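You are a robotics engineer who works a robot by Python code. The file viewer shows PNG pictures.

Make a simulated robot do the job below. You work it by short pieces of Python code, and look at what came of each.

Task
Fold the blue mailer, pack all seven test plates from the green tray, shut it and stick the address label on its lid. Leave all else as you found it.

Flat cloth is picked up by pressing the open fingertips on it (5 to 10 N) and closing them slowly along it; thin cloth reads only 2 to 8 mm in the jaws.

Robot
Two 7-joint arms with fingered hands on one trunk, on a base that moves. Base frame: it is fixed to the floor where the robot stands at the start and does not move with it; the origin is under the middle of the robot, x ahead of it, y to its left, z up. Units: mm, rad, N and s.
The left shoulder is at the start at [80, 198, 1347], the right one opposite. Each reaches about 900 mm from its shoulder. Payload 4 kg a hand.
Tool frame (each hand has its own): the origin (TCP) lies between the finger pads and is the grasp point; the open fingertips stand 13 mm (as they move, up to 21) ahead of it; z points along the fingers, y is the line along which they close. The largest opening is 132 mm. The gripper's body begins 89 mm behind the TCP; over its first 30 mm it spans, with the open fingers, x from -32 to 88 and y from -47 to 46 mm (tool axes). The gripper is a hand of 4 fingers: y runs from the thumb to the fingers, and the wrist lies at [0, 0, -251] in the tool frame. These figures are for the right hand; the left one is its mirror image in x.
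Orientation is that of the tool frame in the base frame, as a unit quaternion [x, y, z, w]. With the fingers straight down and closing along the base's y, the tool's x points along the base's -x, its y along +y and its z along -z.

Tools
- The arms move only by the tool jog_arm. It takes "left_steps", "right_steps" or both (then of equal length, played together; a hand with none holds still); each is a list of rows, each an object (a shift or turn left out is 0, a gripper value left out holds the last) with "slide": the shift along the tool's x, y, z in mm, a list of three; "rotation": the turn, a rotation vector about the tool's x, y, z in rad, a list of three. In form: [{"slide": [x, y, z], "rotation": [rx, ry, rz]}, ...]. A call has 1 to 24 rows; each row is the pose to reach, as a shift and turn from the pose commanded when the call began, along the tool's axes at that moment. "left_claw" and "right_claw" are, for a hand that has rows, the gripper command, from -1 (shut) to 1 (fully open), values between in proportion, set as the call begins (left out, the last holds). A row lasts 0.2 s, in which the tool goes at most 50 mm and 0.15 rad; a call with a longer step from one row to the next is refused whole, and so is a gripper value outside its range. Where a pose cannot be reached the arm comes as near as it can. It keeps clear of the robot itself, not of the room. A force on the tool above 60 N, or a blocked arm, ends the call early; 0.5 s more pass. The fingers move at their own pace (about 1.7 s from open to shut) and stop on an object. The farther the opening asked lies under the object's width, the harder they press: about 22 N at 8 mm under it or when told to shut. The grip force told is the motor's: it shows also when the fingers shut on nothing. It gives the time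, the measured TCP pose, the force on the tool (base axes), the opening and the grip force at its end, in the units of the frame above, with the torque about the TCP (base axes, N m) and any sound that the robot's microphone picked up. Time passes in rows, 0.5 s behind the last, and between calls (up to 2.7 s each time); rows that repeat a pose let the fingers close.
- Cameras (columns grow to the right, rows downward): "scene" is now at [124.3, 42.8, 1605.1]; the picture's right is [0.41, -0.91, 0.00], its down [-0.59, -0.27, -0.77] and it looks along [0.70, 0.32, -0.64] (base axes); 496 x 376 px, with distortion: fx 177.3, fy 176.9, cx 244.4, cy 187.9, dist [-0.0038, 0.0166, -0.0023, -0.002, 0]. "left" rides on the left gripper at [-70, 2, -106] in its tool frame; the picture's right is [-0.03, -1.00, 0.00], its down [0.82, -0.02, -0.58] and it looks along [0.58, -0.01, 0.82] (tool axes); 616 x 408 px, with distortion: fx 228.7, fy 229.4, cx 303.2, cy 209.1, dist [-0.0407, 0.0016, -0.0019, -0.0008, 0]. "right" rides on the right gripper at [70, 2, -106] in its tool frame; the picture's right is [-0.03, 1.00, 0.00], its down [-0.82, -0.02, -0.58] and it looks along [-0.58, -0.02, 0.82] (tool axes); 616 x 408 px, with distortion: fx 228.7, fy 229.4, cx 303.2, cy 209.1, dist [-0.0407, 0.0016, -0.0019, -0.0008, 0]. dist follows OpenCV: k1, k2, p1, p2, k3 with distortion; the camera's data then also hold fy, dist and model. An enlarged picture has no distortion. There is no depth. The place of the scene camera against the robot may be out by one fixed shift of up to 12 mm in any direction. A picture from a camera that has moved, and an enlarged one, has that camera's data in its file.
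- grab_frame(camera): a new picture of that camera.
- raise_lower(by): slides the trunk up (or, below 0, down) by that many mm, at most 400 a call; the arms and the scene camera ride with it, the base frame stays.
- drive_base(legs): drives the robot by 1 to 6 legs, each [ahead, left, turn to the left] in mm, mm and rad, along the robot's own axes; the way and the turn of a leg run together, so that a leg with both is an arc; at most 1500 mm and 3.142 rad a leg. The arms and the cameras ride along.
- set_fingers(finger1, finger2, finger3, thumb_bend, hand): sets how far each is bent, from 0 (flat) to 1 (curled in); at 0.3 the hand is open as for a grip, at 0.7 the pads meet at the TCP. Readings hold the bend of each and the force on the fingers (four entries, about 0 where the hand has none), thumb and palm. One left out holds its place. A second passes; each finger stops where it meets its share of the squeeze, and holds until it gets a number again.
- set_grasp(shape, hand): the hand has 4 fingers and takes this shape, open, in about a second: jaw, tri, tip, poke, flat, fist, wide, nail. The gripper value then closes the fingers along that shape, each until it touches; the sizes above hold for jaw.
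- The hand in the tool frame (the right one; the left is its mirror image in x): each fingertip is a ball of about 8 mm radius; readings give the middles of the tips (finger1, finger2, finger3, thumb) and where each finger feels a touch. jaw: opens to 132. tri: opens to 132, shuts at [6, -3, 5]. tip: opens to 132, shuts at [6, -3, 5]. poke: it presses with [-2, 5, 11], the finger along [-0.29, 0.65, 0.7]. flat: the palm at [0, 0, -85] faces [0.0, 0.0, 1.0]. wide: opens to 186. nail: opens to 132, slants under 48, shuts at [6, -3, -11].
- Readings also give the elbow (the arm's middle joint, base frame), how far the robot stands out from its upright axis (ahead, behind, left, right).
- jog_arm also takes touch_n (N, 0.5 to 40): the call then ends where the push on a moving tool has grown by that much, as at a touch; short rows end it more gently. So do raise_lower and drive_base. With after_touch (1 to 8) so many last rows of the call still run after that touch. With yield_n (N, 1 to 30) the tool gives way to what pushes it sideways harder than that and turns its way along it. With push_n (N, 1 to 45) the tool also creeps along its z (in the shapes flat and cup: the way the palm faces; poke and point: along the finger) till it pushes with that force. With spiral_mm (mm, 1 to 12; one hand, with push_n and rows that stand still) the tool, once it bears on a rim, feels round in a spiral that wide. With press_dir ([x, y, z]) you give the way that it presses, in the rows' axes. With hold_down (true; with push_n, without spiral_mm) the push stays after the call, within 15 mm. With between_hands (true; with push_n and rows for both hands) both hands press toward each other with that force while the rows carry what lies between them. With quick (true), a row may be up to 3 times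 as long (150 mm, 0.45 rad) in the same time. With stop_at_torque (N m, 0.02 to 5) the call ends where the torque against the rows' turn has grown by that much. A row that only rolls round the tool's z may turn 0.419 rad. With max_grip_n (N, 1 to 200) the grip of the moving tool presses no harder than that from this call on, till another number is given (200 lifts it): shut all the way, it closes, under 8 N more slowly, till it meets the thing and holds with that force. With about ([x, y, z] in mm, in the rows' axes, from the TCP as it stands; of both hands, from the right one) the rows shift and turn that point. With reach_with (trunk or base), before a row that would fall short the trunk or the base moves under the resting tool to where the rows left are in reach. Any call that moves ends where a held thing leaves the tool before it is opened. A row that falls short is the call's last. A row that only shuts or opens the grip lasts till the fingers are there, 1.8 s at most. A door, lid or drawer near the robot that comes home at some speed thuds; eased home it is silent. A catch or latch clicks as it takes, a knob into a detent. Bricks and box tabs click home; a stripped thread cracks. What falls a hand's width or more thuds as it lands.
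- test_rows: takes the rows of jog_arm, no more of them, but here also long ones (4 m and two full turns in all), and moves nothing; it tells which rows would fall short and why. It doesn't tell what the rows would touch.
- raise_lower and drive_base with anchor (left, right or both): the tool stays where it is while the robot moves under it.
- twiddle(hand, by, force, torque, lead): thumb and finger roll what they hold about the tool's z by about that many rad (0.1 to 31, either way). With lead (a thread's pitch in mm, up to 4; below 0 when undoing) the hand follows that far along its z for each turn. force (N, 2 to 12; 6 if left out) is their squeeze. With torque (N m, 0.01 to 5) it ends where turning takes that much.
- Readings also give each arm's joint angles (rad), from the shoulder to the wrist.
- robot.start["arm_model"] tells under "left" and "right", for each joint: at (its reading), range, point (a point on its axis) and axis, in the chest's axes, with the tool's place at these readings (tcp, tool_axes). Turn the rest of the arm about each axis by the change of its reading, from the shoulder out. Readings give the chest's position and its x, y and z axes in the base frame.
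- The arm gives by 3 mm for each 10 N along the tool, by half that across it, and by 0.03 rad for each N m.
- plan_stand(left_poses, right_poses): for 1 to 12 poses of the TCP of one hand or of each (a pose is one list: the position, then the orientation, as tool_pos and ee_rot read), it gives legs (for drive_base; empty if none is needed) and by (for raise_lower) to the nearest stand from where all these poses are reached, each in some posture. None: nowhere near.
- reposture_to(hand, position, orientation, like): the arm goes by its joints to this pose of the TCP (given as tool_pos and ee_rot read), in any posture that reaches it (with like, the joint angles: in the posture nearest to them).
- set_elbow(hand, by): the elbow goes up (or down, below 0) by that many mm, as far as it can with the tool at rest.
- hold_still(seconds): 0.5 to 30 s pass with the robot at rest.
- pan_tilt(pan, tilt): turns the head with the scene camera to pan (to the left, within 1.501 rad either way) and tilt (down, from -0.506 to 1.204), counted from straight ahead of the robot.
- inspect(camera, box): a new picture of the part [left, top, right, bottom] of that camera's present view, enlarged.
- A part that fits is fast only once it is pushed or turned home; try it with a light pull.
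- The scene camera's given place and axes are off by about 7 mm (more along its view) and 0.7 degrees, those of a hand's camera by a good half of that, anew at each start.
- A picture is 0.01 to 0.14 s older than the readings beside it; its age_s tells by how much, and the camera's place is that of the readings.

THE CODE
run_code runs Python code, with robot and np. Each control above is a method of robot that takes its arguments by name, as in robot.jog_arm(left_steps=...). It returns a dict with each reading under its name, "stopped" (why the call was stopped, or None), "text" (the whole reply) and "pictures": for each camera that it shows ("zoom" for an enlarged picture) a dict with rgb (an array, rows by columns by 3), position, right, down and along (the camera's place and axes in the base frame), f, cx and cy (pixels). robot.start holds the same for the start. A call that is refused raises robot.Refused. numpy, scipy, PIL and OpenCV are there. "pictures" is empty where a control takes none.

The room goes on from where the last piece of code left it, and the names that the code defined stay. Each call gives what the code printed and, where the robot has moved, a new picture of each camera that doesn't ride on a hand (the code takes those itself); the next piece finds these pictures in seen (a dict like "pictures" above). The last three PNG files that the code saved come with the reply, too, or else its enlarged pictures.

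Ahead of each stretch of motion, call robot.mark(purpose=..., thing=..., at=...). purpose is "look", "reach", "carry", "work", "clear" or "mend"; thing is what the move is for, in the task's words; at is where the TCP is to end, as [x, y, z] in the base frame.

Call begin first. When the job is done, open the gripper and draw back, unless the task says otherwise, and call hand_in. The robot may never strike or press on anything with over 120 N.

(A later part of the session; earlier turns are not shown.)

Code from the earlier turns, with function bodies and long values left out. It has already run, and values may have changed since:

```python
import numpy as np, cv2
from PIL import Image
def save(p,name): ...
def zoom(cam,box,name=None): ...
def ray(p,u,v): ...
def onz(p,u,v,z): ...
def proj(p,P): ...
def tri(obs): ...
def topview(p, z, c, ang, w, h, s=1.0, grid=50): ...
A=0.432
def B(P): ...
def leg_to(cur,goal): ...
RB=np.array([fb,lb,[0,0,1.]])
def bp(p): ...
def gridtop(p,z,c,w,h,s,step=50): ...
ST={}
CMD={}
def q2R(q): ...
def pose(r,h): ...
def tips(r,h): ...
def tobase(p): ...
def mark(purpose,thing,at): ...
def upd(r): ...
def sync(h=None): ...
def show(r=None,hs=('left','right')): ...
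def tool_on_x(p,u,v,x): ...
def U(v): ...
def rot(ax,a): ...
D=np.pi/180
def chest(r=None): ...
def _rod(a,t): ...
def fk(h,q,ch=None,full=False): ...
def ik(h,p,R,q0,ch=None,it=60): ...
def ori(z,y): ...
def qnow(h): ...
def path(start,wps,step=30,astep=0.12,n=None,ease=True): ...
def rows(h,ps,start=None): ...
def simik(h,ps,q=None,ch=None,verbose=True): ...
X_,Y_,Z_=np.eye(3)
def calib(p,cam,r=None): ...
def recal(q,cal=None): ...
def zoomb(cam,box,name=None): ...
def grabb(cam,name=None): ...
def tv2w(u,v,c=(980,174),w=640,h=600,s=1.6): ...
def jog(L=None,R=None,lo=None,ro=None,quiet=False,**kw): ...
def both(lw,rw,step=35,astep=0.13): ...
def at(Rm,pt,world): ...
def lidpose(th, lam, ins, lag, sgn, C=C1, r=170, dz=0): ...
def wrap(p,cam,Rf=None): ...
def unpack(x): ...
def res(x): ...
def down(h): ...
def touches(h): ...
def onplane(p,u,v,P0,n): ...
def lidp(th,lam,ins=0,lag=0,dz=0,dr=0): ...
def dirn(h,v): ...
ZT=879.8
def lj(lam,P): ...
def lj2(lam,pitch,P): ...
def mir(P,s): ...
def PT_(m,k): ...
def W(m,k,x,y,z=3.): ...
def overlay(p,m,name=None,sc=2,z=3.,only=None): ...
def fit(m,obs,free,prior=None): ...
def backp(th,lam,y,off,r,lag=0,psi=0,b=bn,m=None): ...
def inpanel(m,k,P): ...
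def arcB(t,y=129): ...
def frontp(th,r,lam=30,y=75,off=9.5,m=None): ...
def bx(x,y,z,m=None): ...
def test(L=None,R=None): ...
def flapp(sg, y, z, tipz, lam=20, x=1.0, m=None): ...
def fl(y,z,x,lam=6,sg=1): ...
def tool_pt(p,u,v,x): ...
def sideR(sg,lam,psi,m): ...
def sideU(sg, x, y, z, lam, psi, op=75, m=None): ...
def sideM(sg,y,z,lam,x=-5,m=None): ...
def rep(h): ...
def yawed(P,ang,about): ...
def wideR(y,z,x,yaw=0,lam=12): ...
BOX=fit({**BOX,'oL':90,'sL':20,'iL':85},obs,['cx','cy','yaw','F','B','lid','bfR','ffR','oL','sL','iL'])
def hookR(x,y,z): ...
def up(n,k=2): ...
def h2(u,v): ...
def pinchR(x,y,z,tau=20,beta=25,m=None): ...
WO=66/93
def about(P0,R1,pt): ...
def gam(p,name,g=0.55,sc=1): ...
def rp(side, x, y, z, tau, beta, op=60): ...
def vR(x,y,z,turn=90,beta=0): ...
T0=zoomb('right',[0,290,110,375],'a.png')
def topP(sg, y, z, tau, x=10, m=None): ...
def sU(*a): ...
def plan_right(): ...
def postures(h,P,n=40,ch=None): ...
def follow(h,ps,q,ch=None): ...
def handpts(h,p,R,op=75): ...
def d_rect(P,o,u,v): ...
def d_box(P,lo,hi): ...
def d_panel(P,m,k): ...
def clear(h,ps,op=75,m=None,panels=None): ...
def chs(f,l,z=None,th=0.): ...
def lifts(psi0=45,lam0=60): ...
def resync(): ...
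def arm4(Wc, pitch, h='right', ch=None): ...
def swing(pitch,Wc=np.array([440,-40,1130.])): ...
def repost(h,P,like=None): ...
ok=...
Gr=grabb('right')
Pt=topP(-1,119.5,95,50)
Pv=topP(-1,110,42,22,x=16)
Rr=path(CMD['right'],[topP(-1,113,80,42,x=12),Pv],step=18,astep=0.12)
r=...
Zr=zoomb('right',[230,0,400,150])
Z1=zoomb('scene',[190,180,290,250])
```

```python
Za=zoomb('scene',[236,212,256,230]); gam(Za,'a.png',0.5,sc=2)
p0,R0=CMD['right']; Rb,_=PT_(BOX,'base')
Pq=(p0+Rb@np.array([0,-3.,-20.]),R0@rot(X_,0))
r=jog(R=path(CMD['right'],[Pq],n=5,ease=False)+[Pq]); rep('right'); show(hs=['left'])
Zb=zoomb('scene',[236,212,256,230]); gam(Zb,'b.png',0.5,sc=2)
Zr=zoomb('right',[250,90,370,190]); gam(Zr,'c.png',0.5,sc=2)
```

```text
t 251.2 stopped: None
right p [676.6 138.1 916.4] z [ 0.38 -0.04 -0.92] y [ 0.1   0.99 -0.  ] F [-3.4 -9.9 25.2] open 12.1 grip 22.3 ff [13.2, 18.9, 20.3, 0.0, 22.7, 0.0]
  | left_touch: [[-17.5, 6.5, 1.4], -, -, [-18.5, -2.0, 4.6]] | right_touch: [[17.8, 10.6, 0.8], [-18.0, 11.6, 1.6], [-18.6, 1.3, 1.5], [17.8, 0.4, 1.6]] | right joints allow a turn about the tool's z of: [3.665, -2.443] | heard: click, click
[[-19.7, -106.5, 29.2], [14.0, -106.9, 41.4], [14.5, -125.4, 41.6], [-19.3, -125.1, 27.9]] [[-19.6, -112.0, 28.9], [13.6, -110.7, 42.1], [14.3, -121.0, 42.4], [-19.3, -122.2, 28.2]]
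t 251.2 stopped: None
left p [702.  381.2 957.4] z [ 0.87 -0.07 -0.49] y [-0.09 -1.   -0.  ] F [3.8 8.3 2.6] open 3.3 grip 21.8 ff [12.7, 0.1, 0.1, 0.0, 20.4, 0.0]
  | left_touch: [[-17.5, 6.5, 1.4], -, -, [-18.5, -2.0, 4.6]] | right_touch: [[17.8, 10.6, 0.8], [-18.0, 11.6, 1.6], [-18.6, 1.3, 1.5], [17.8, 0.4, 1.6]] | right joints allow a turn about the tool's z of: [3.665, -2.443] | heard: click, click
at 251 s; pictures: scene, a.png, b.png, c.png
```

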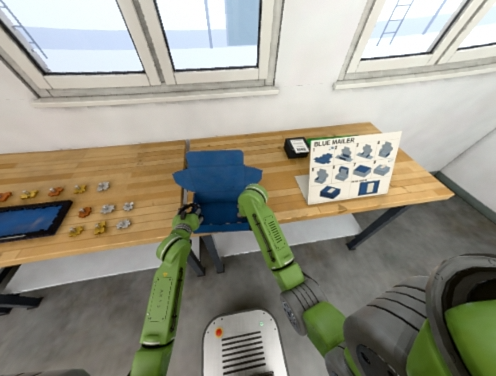

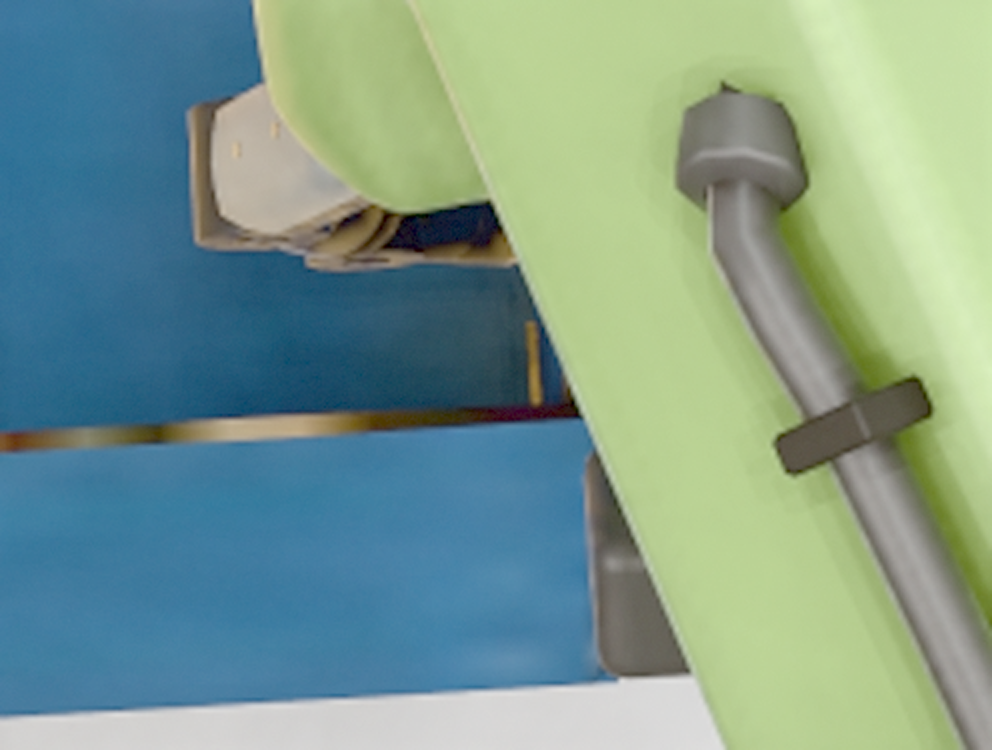

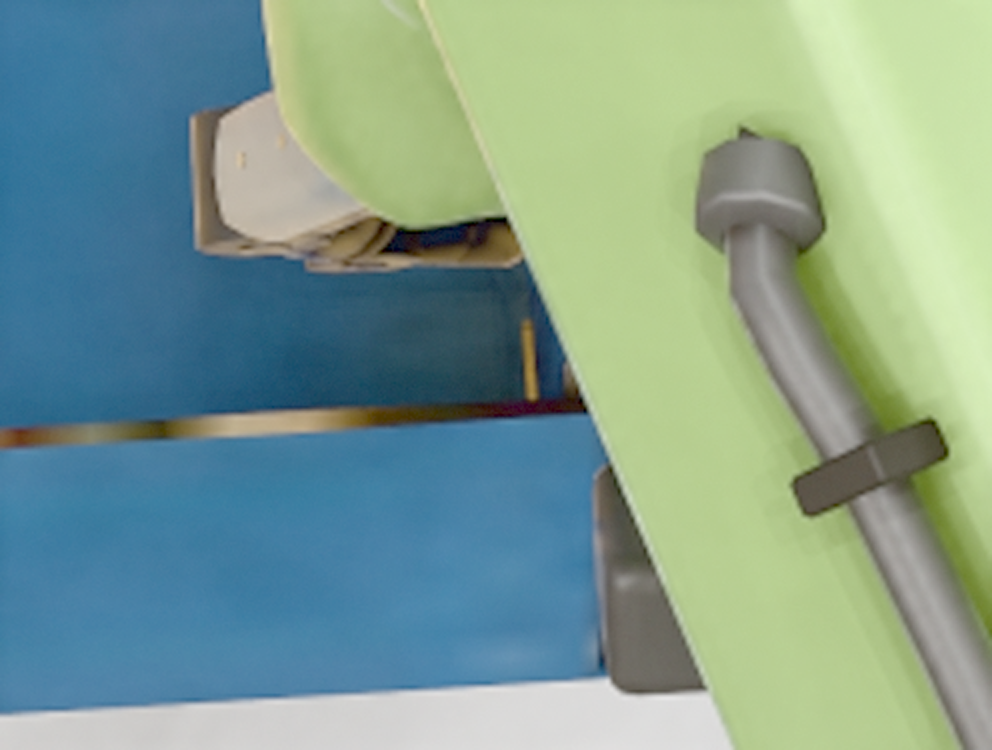

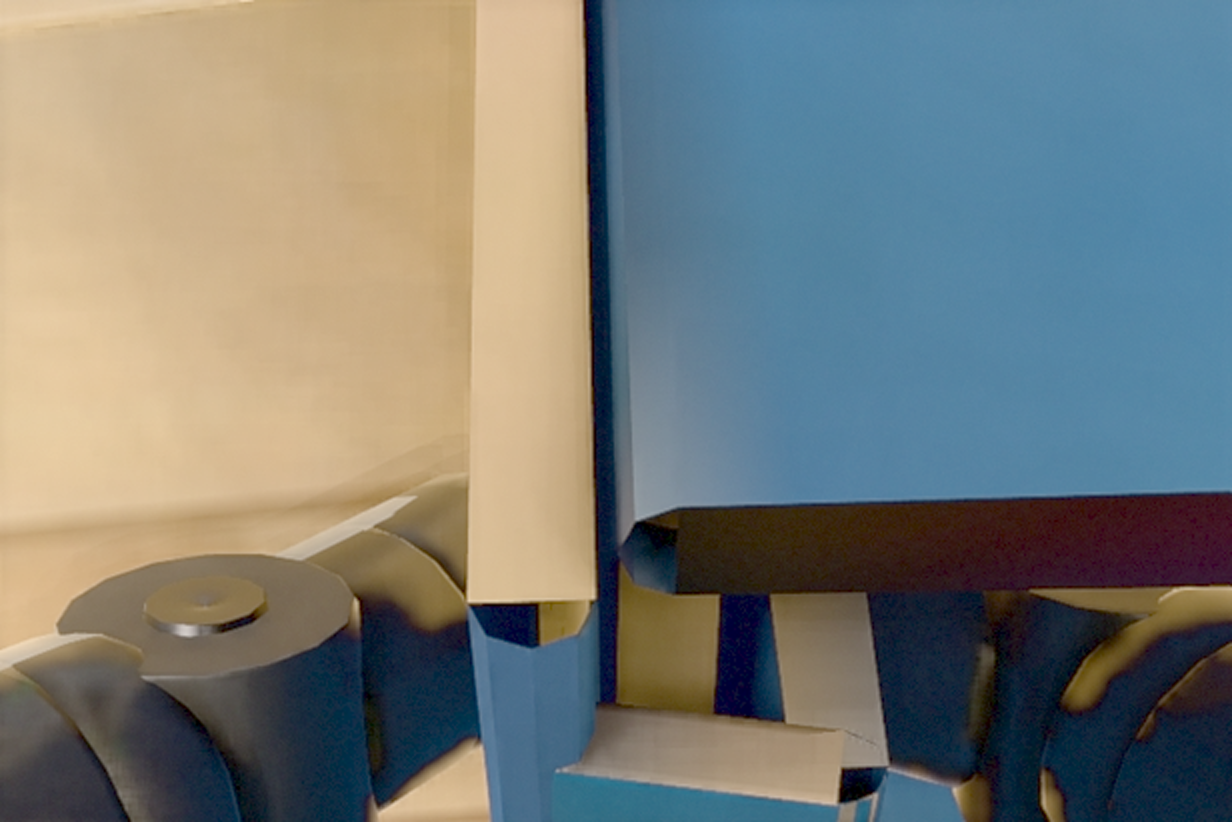

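```python
Image.fromarray(gridtop(T0,ZT+14,(1090,-470),520,380,2.2)).save('a.png')
Sz=zoomb('scene',[180,200,440,330],'b.png'); up('b.png')
Gr=grabb('right'); gam(Gr,'c.png',0.8,sc=2)
print(T0['position'],Sz['position'],Gr['position'])
```

```text
[ 616.02350143  163.72542246 1097.46219288] [ 269.97483604  233.42075443 1596.92589487] [573.2625186  154.88633926 990.6547105 ]
at 251 s; pictures: a.png, b.png, c.png
```

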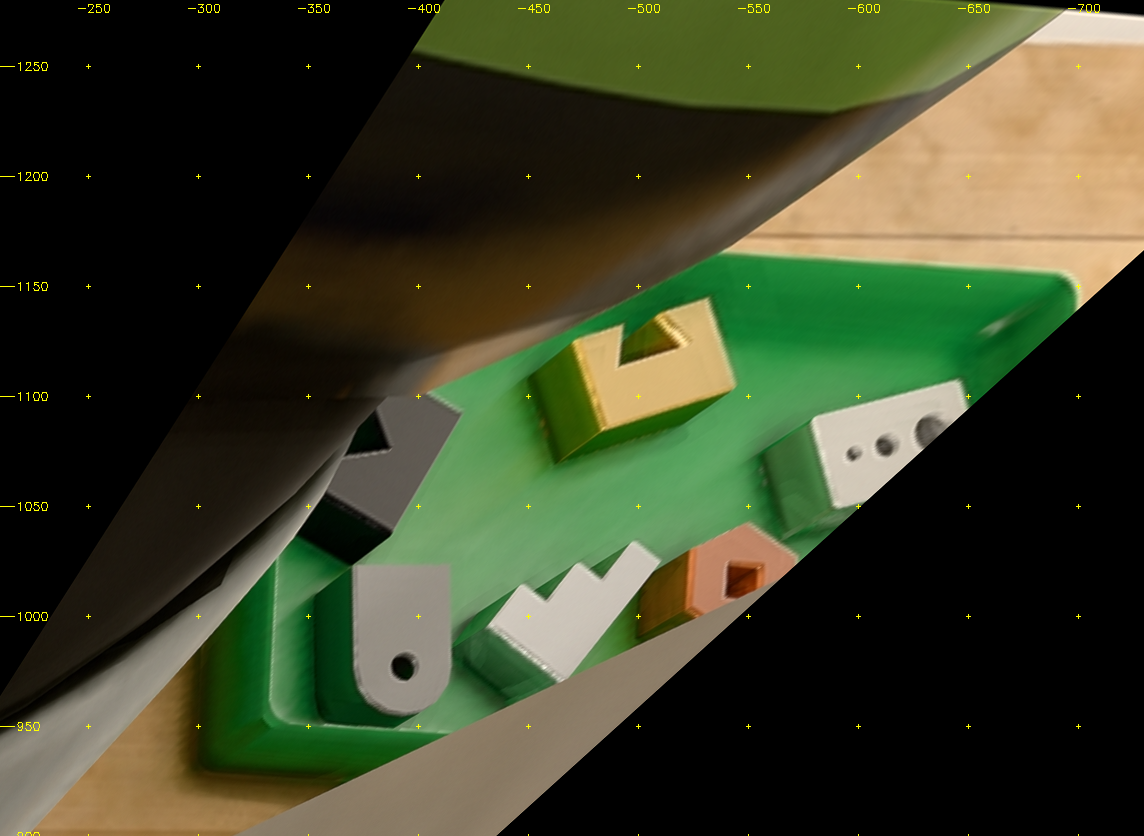

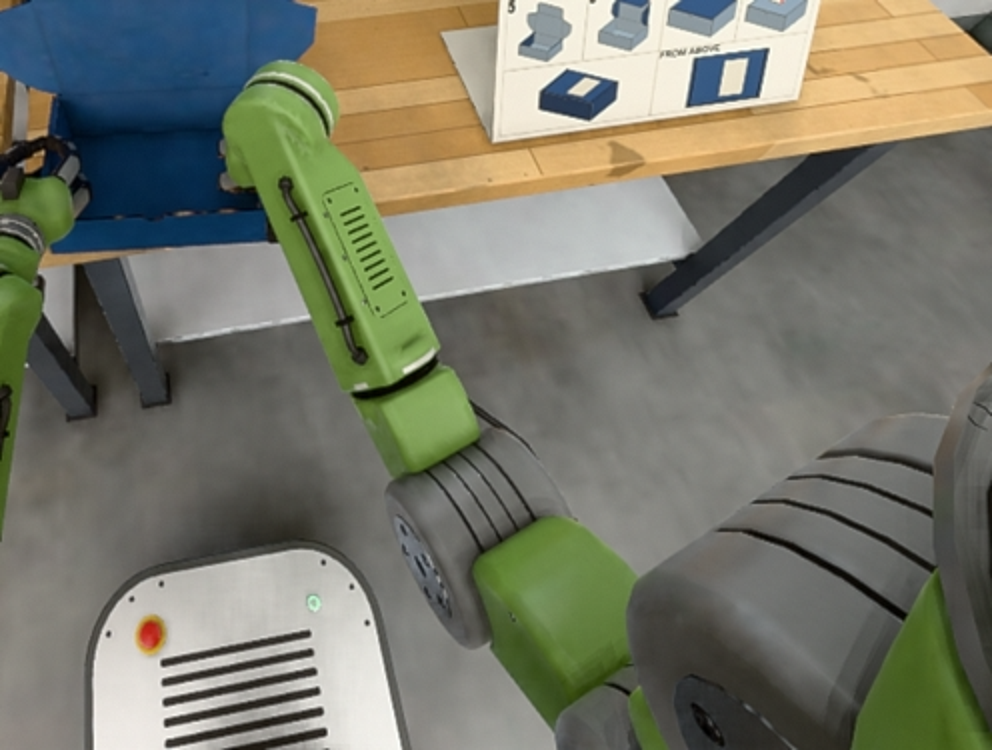

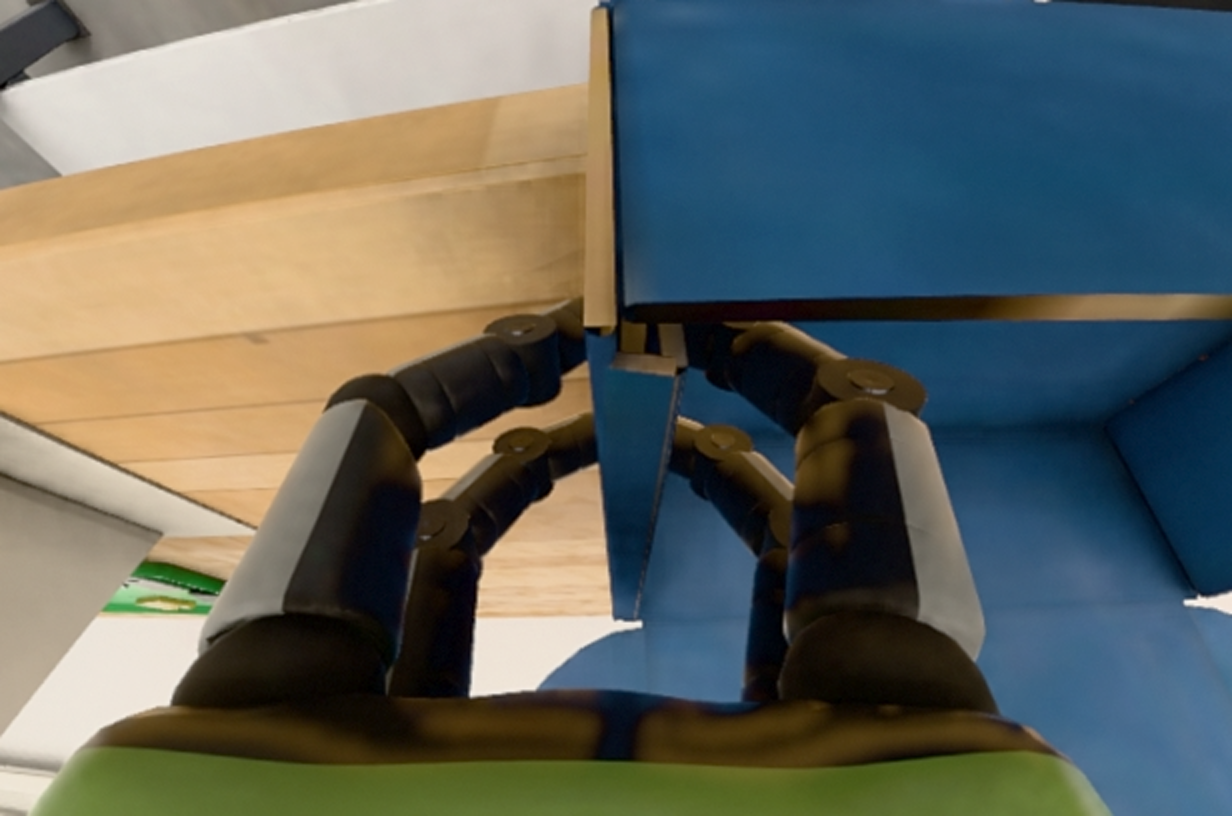

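```python
def fz_int(a,b):
    (o1,d1),(o2,d2)=a,b
    A=np.array([[d1[0],-d2[0]],[d1[2],-d2[2]]]); t=np.linalg.solve(A,[o2[0]-o1[0],o2[2]-o1[2]]); return o1+t[0]*d1,o2+t[1]*d2
for s_,g_ in [((550,281),(200,33)),((230,331),(100,62)),((650,265),(300,10))]:
    print([x.round() for x in fz_int(ray(Sz,*h2(*s_)),ray(Gr,*h2(*g_)))])
for uv in [(141,408),(171,403),(650,320),(678,315),(67,420),(97,415)]: print('foot',onz(Sz,*h2(*uv),0).round())
for zz in (200,250,300): print(zz,[onz(Sz,*h2(*uv),zz).round().tolist() for uv in [(225,548),(88,680),(397,690)]])
print(ST['stands out'],chest()[0])
print(onz(Sz,*h2(441,31),ZT+2).round(),onz(Sz,*h2(492,142),ZT+2).round(),onz(Sz,*h2(798,101),ZT+2).round())
```

```text
[array([ 723., -490.,  216.]), array([ 723., -432.,  216.])]
[array([715., 189., 275.]), array([ 715., -553.,  275.])]
[array([ 731., -738.,  185.]), array([ 731., -293.,  185.])]
foot [677. 395.   0.]
foot [676. 330.   0.]
foot [ 666. -793.    0.]
foot [ 666. -864.    0.]
foot [680. 553.   0.]
foot [679. 489.   0.]
200 [[383.0, 251.0, 200.0], [253.0, 483.0, 200.0], [161.0, 19.0, 200.0]]
250 [[379.0, 250.0, 250.0], [254.0, 474.0, 250.0], [165.0, 26.0, 250.0]]
300 [[375.0, 249.0, 300.0], [254.0, 465.0, 300.0], [169.0, 34.0, 300.0]]
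[582.0, 275.0, 276.0, 281.0] [ 141.74862379  251.56257205 1356.        ]
[ 879. -153.  882.] [ 687. -150.  882.] [ 680. -572.  882.]
at 251 s; pictures: none, as the robot has not moved
```

```python
D0=zoomb('scene',[280,132,320,162],'a.png'); up('a.png')
Gl=grabb('left'); gam(Gl,'b.png',0.8,sc=2)
print(D0['position'])
```

```text
[ 269.97483604  233.42075443 1596.92589487]
at 251 s; pictures: a.png, b.png
```

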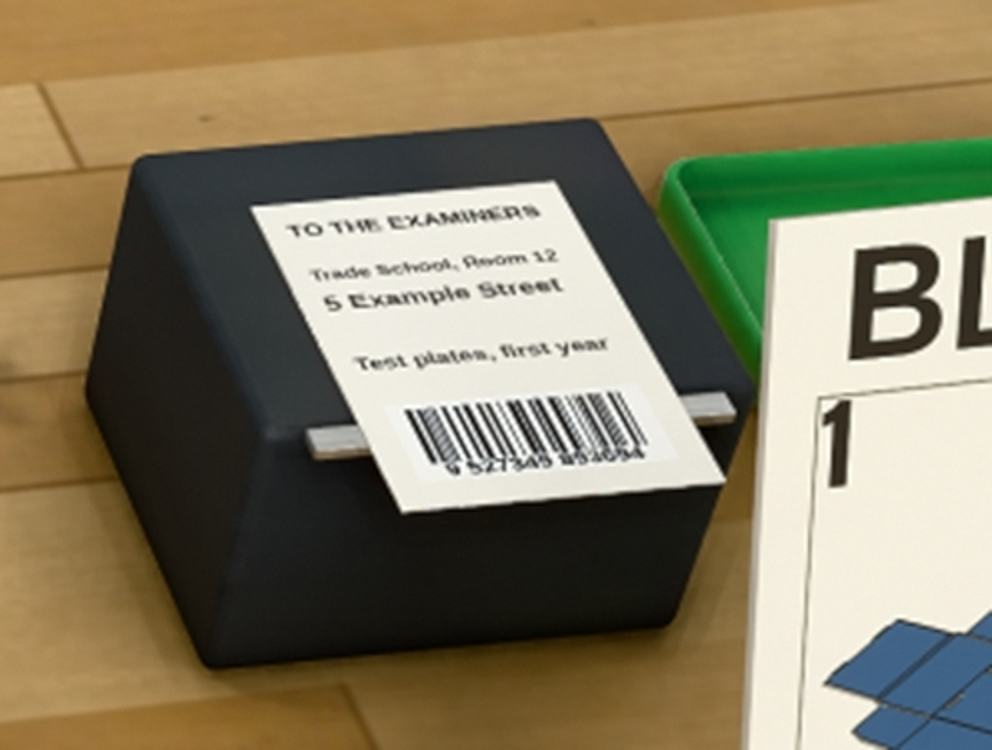

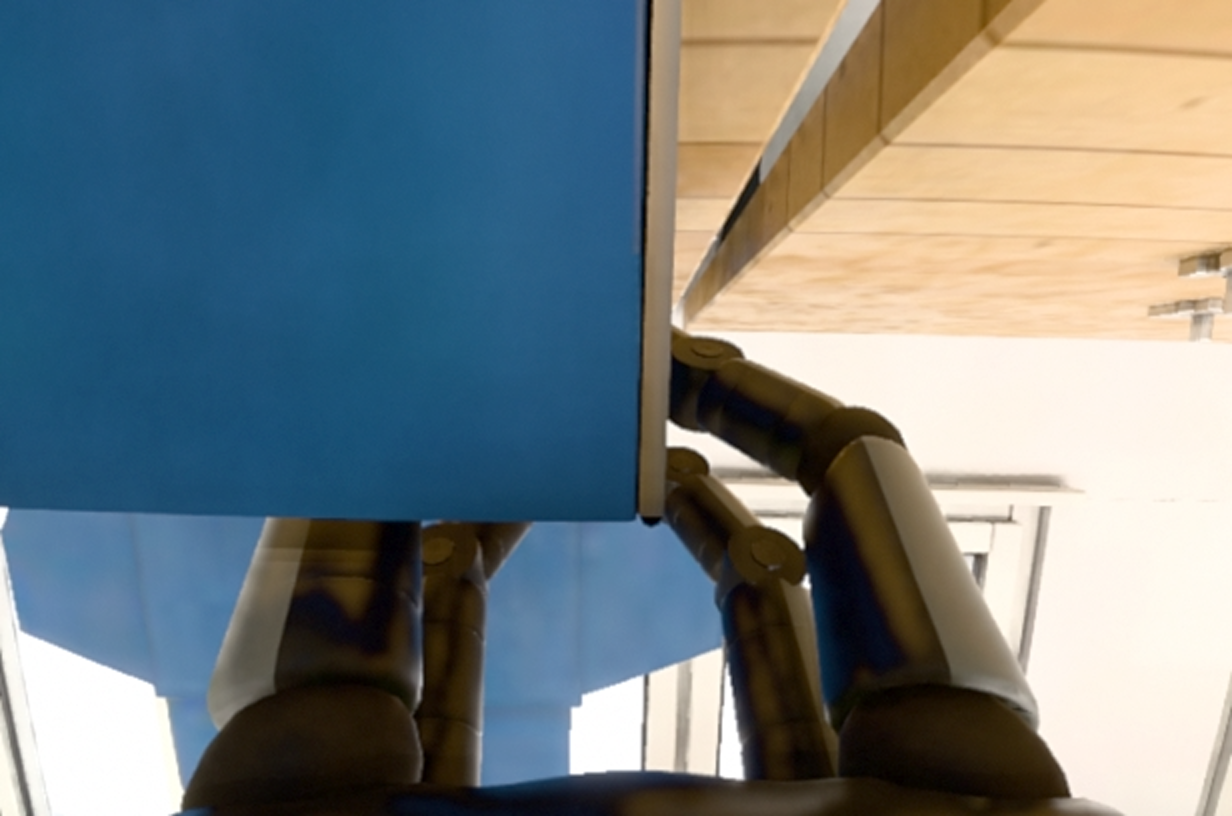

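```python
b1=onz(D0,*h2(203,668),ZT); b2=onz(D0,*h2(672,628),ZT); b3=onz(D0,*h2(85,398),ZT); print(b1.round(),b2.round(),b3.round())
o,d=ray(D0,*h2(262,428)); t=((b1-o)[:2]@d[:2])/(d[:2]@d[:2]); ztop=(o+t*d)[2]; print('top',(o+t*d).round())
LAB0=[onz(D0,*h2(*uv),ztop+2) for uv in [(250,208),(556,181),(725,483),(401,513)]]; print(np.round(LAB0), np.linalg.norm(LAB0[0]-LAB0[1]),np.linalg.norm(LAB0[1]-LAB0[2]))
print([onz(D0,*h2(*uv),ztop+1).round() for uv in [(306,432),(730,393),(312,450),(735,413)]], onz(D0,*h2(672,160),ZT+22).round())
# straight-arm geometry: forearm axis height at the card's top edge
def fore(S,Wc):
    h=np.hypot(*(Wc-S)[:2]); dz=Wc[2]-S[2]; d=np.hypot(h,dz); line=np.arctan2(dz,h)
    if d>645: return d,None
    sag=[np.arccos(np.clip((L1**2+d*d-L2**2)/(2*L1*d),-1,1)) for L1,L2 in ((479,167),(307,339))]
    back=(Wc[0]-838)*h/(Wc[0]-S[0])
    return round(d),[round(Wc[2]-back*np.tan(line+s)) for s in sag]
PL0={'D':(990,-392),'V':(1065,-380),'U':(1110,-508),'step':(1000,-470),'cu':(1015,-548),'holes':(1080,-620),'?':(990,-630)}
for S in [(587,-330),(550,-330),(515,-330),(480,-330),(445,-330)]:
    print(S,{k:[fore(np.array([*S,1430.]),np.array([*v,z+251.])) for z in (897,960)] for k,v in PL0.items() if 590<fore(np.array([*S,1430.]),np.array([*v,1148.]))[0]<646})
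```

```text
[1019. -165.  880.] [1014. -283.  880.] [1123. -168.  880.]
top [1019. -164.  953.]
[[1097. -188.  955.]
 [1095. -265.  955.]
 [ 981. -260.  955.]
 [ 983. -184.  955.]] 76.93841031416193 114.26292723710475
[array([1015., -173.,  954.]), array([1012., -275.,  954.]), array([1009., -172.,  954.]), array([1005., -273.,  954.])] [1166. -339.  902.]
(587, -330) {'U': [(620, [1240, 1199]), (594, [1255, 1197])], 'holes': [(638, [1255, 1232]), (612, [1262, 1218])]}
(550, -330) {'?': [(603, [1200, 1166]), (576, [1235, 1191])]}
(515, -330) {'V': [(620, [1221, 1188]), (594, [1246, 1200])], 'cu': [(614, [1207, 1176]), (588, [1239, 1198])], '?': [(629, [1210, 1188]), (603, [1241, 1208])]}
(480, -330) {'step': [(608, [1197, 1168]), (581, [1234, 1196])], 'cu': [(643, [1228, 1218]), (618, [1248, 1221])]}
(445, -330) {'D': [(617, [1195, 1172]), (591, [1233, 1202])], 'step': [(638, [1212, 1198]), (613, [1242, 1215])]}
at 251 s; pictures: none, as the robot has not moved
```

```python
BOX.update(oR=90.,sR=90.,iR=90.,ffR=90.,bfR=90.,ffL=90.,bfL=90.,F=89.,B=89.,cy=261.5)
NEW={**BOX,'cx':735.,'cy':160.,'yaw':0.}
def moved(P,a,b):
    Ra,ta=PT_(a,'base'); Rb_,tb_=PT_(b,'base'); return (tb_+Rb_@Ra.T@(P[0]-ta),Rb_@Ra.T@P[1])
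Lm,Rm_=pose(ST,'left'),pose(ST,'right')
Lm=(Lm[0]+[0,-1.5,0.5],Lm[1]); Rm_=(Rm_[0]+[0,-2.5,1.5],CMD['right'][1])
L2,R2=moved(Lm,BOX,NEW),moved(Rm_,BOX,NEW)
Ll=[Lm]*2+path(Lm,[L2],n=7); Rr=path(CMD['right'],[Rm_],n=2)+path(Rm_,[R2],n=7)
if test(L=Ll,R=Rr):
    mark('carry','blue mailer (slide it onto the bench)',R2[0])
    r=jog(L=Ll,R=Rr); BOX.update(NEW); rep('left'); rep('right')
Z1=zoomb('scene',[180,130,320,250]); overlay(Z1,BOX,'c.png')
```

```text
every row is in reach
t 253.6 stopped: None
left p [728.9 276.9 958. ] z [ 0.87  0.02 -0.49] y [ 0.02 -1.   -0.  ] F [1.4 2.5 2.5] open 3.5 grip 22.0 ff [13.4, 0.0, 0.0, 0.1, 17.8, 0.0]
right p [731.5  32.6 919.6] z [ 0.37 -0.   -0.93] y [-0.    1.   -0.01] F [-0.4 -1.8  0. ] open 11.3 grip 22.3 ff [11.4, 18.3, 15.6, 0.0, 16.7, 0.1]
  | left_touch: [[-18.5, 7.9, 0.6], -, -, [-18.3, -2.0, 3.8]] | right_touch: [[17.5, 11.3, 1.7], [-17.8, 11.8, 3.3], [-18.1, 1.9, 1.6], [17.7, 1.9, 1.8]] | left joints allow a turn about the tool's z of: [2.443, -3.491] | right joints allow a turn about the tool's z of: [4.014, -1.92] | heard: click, click
[[-14.0, 104.3, 61.7], [7.6, 109.0, 91.2], [8.3, 119.2, 90.8], [-11.3, 123.8, 60.6]] [[-14.5, 108.8, 61.8], None, None, [-11.9, 118.7, 60.4]]
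[[-19.7, -111.9, 30.9], [14.3, -111.3, 43.8], [14.5, -130.3, 44.4], [-19.5, -129.9, 31.4]] [[-19.2, -116.1, 31.7], [14.2, -115.5, 43.3], [13.9, -125.4, 45.0], [-19.3, -125.5, 31.6]]
at 254 s; pictures: scene, c.png
```

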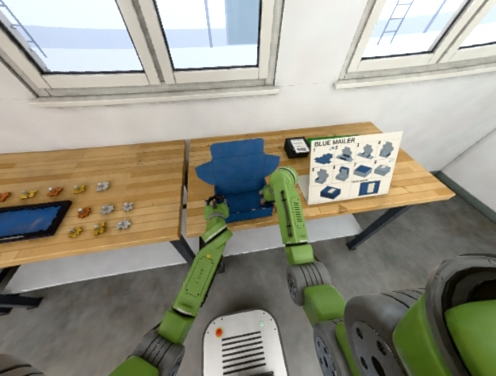

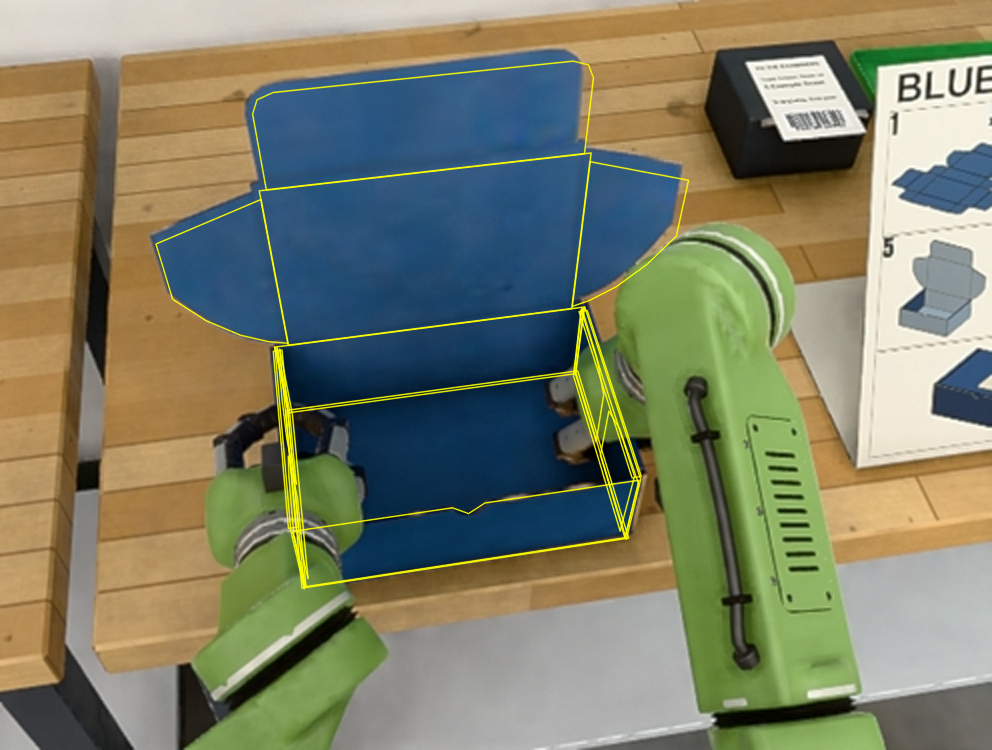

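```python
Zr=zoomb('right',[250,90,370,190]); gam(Zr,'a.png',0.5,sc=2)
Zl=zoomb('left',[240,170,400,290]); gam(Zl,'b.png',0.5,sc=2)
Za=zoomb('right',[500,130,616,240]); gam(Za,'c.png',0.4,sc=2)
```

```text
at 254 s; pictures: a.png, b.png, c.png
```

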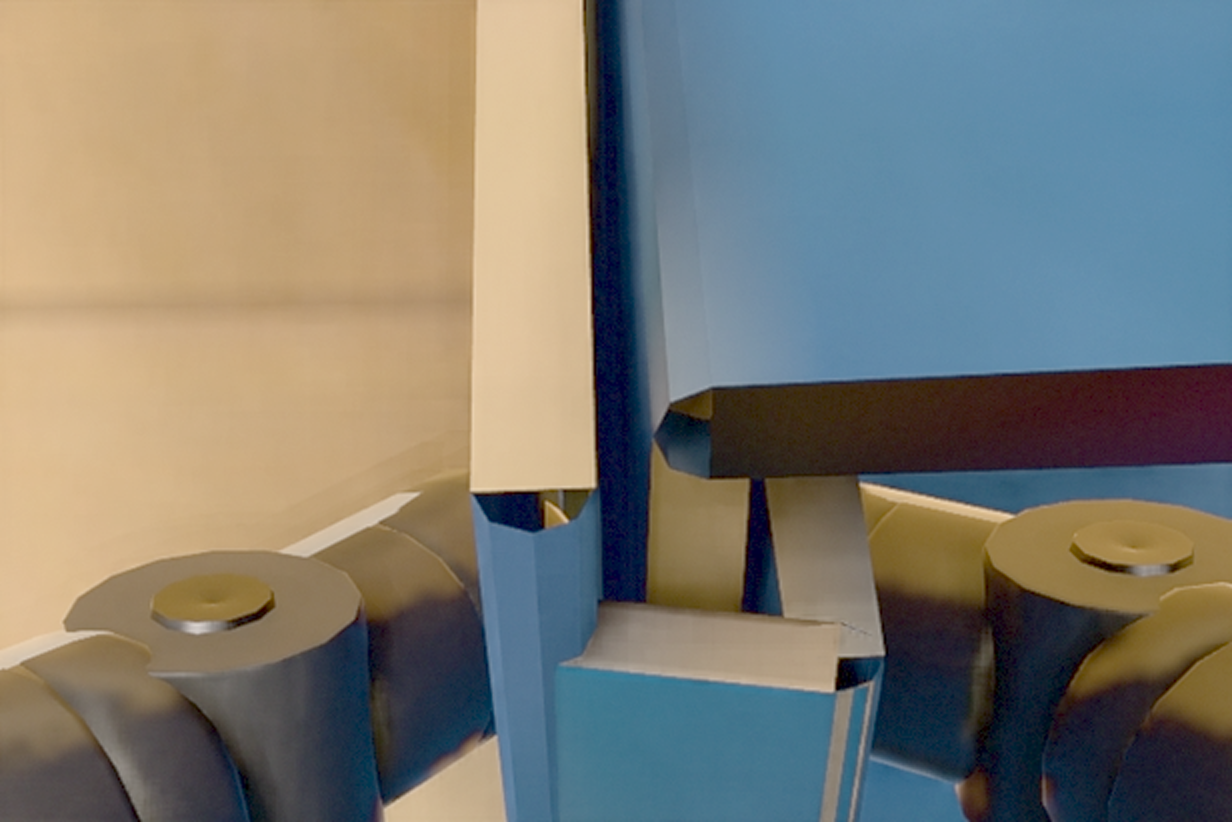

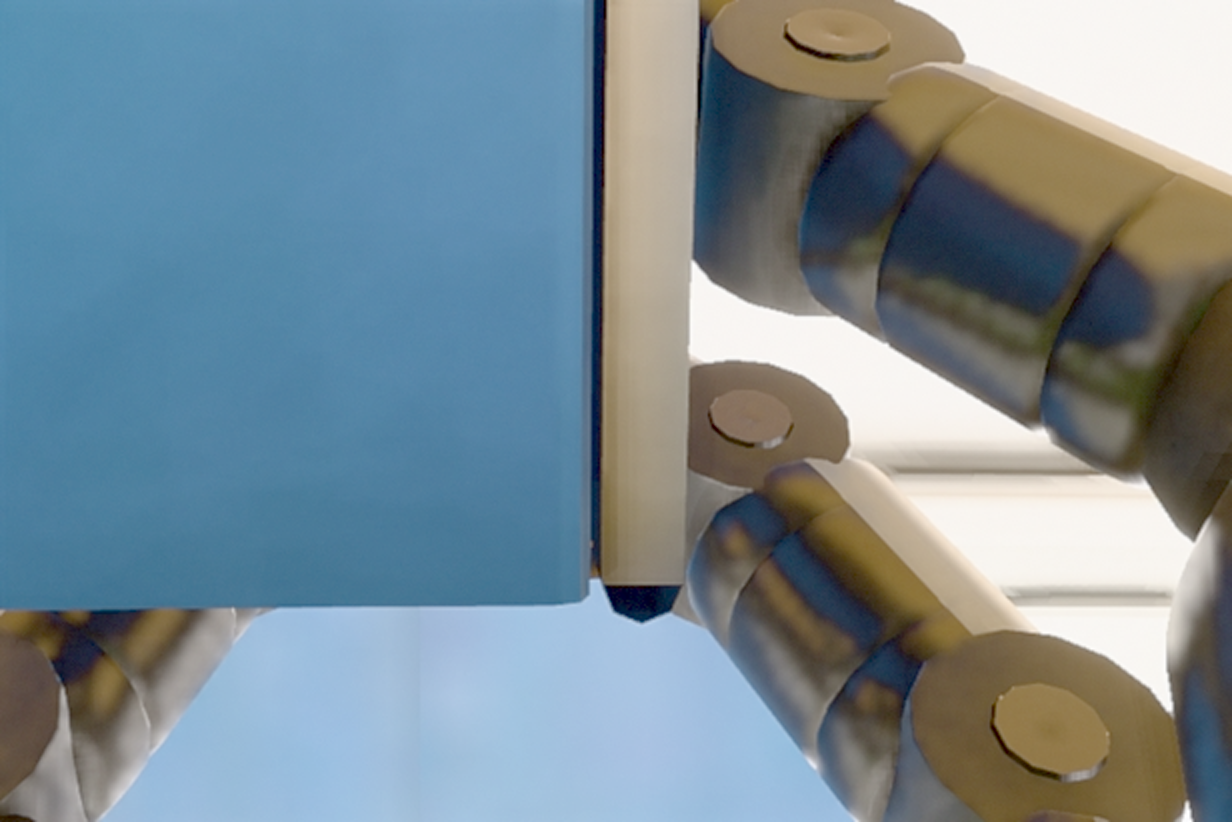

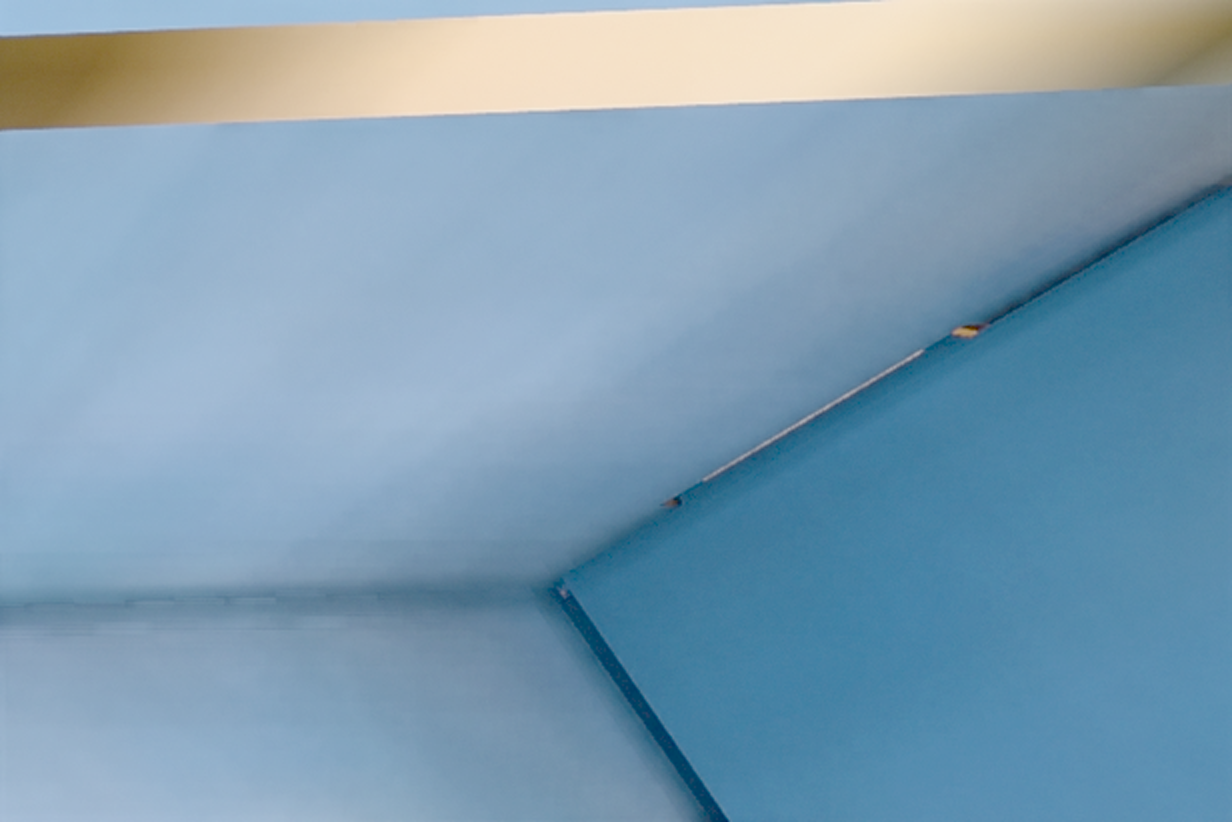

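```python
sync()
lw=[(CMD['left'][0]+[-8,0,14],CMD['left'][1]),(CMD['left'][0]+[-35,0,55],CMD['left'][1])]
rw=[(CMD['right'][0]+[-3,4,20],CMD['right'][1]),(CMD['right'][0]+[-12,4,85],CMD['right'][1])]
Ll=[CMD['left']]*2+path(CMD['left'],lw,n=4); Rr=[CMD['right']]*2+path(CMD['right'],rw,n=4)
mark('clear','blue mailer',Rr[-1][0])
r=jog(L=Ll,R=Rr,lo=50*WO,ro=56*WO)
Z1=zoomb('scene',[190,160,300,240]); overlay(Z1,BOX,'c.png',only=['base','F'])
Gl=grabb('left'); gam(Gl,'b.png',0.6,sc=2); Gr=grabb('right'); gam(Gr,'a.png',0.6,sc=2)
```

```text
t 257.9 stopped: None
left p [ 696.3  280.4 1011.4] z [ 0.87  0.02 -0.5 ] y [ 0.02 -1.    0.  ] F [-0.4  1.1 -0.5] open 49.8 grip 0.0 ff [0.0, 0.0, 0.0, 0.0, 0.1, 0.1]
right p [ 717.8   37.4 1006.6] z [ 0.37 -0.   -0.93] y [ 0.  1. -0.] F [0.7 0.9 0.5] open 56.0 grip 0.1 ff [0.0, 0.0, 0.1, 0.0, 0.0, 0.1]
  | left joints allow a turn about the tool's z of: [2.443, -3.491] | right joints allow a turn about the tool's z of: [4.014, -2.269] | heard: click, click
at 258 s; pictures: scene, c.png, b.png, a.png
```

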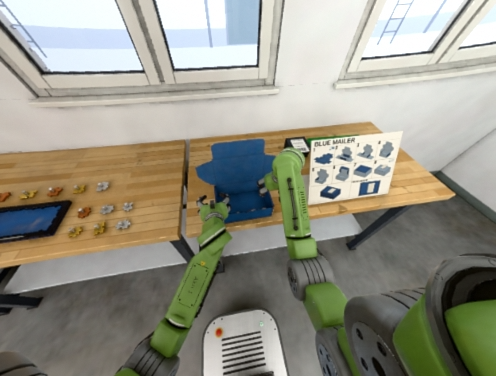

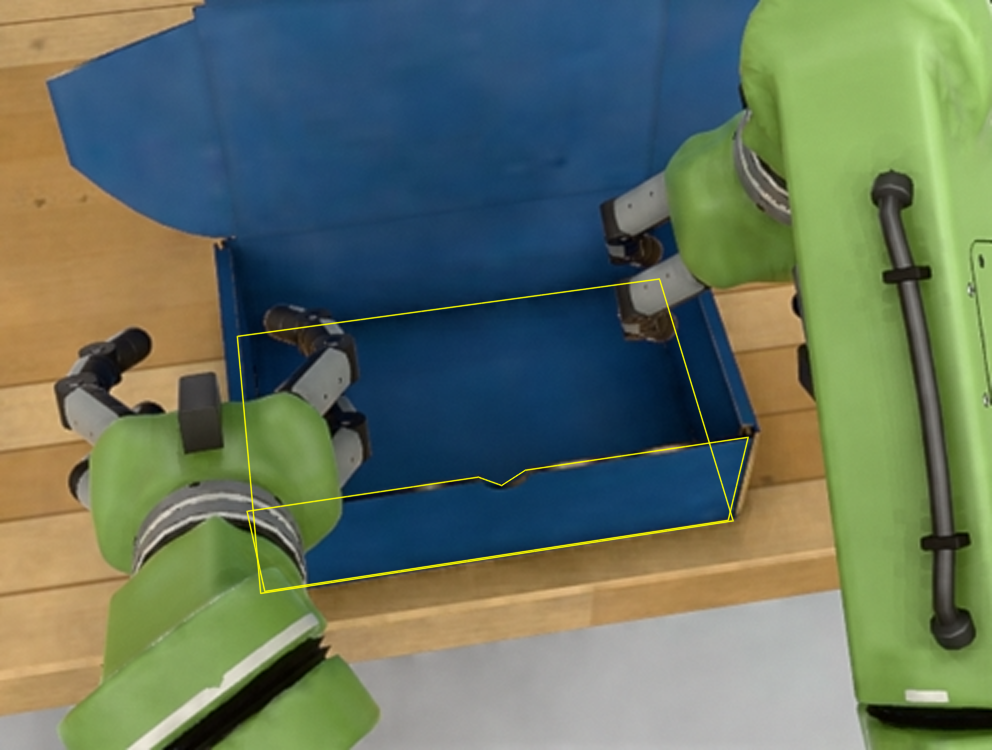

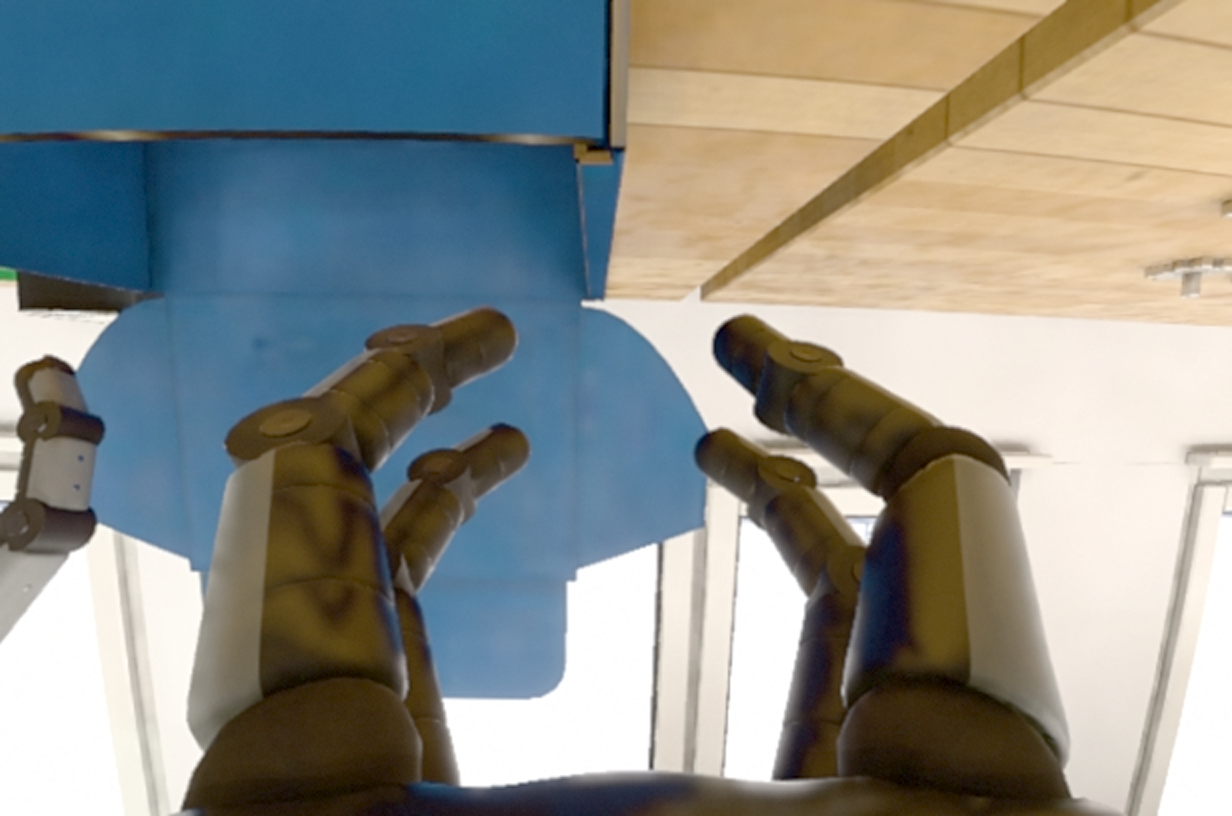

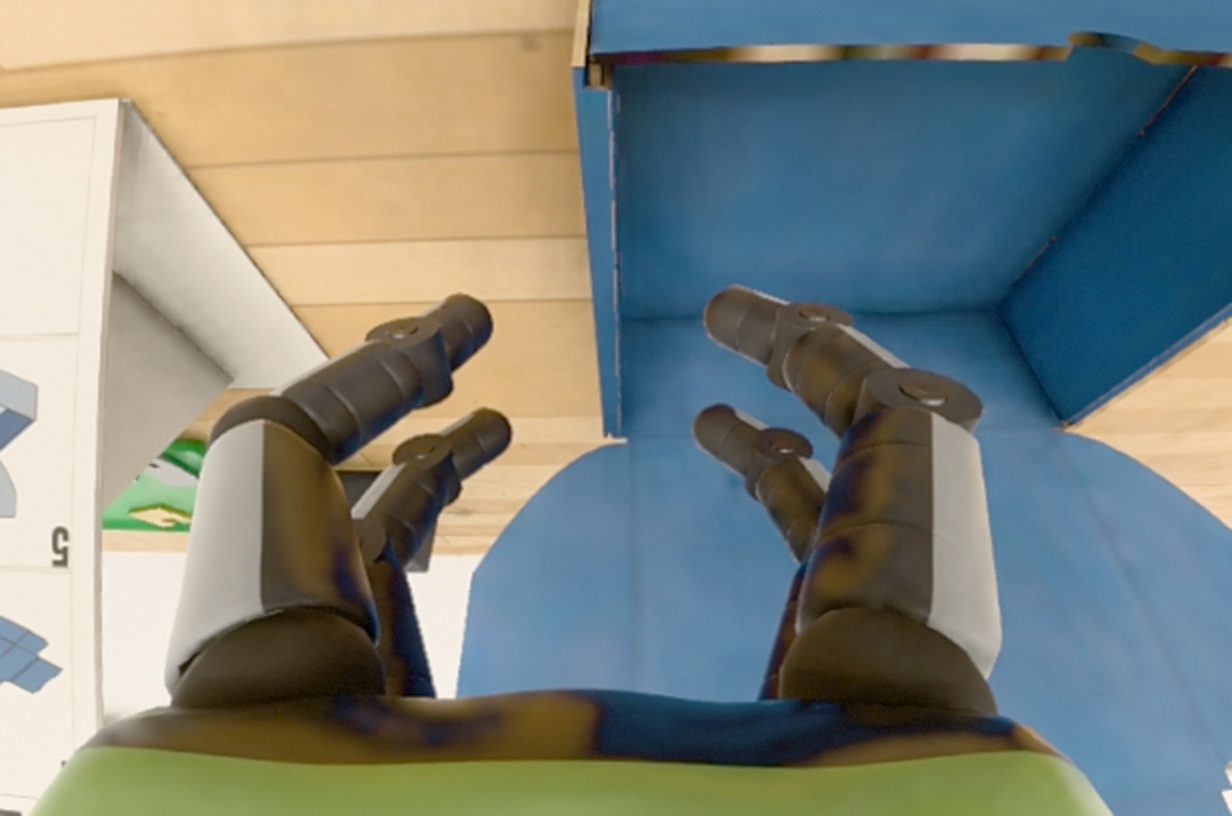

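```python
def robo():
    x,y,h=ST['robot x, y, heading']; p=RB@np.array([x,y,0.]); return p[0],p[1],h-A
print(robo())
fx,fy,fh=robo()
RV=ori(-Z_,Y_); LV=ori(-Z_,-Y_)
Lpark=(np.array([fx+330,fy+300,985.]),LV)
Rcar=(np.array([fx+440,fy-290,1165.]),rot(Z_,-25*D)@RV)
Ll,Rr=both([(np.array([620.,330,1030]),rot(Y_,-45*D)@LV),Lpark],[(np.array([680.,20,1070]),rot(Y_,-12*D)@rot(Z_,-8*D)@RV),Rcar],step=45,astep=0.14)
print(len(Ll),clear('left',Ll,50),clear('right',Rr,56))
GOAL=(392.,-285.,30*D)
def base_goal(f,l,h):
    p=RB.T@np.array([f,l,0.]); return (p[0],p[1],h+A)
print(leg_to(ST['robot x, y, heading'],base_goal(*GOAL)))
test(L=Ll,R=Rr)
```

```text
(np.float64(146.70088720052317), np.float64(250.60075756984332), -0.020000000000000018)
9 {'sL': (29, 0, 4), 'iL': (29, 0, 4), 'F': (32, 0, 4), 'oL': (32, 0, 4), 'ffL': (35, 0, 4)} {'sR': (39, 0, 12), 'iR': (40, 0, 12), 'oR': (43, 0, 12), 'ffR': (47, 0, 12), 'F': (53, 0, 12), 'bfR': (67, 0, 4), 'lid': (74, 0, 4), 'wR': (75, 0, 0)}
[105.41356299973624, -587.0276081557554, 0.5435987755982987]
left hand would fall short: row 8, 9 (row 8: the arm would meet the robot's body; short by 47.0 mm and 0.14 rad; the last pose is in reach with the trunk moved by 50.0 mm; with reach_with the robot looks for a place from which the rows are in reach)
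right hand would fall short: row 6, 7, 8, 9 (row 6: joint 3, 6 at its end (1 is at the shoulder); short by 28.0 mm and 0.07 rad; no clear posture reaches the last pose from here; it does with the base -141.0 mm ahead and 141.0 to the left; it does with the tool turned by [0.0, -0.524, 0.0] rad about the base axes; with reach_with the robot looks for a place from which the rows are in reach)
at 258 s; pictures: scene
```

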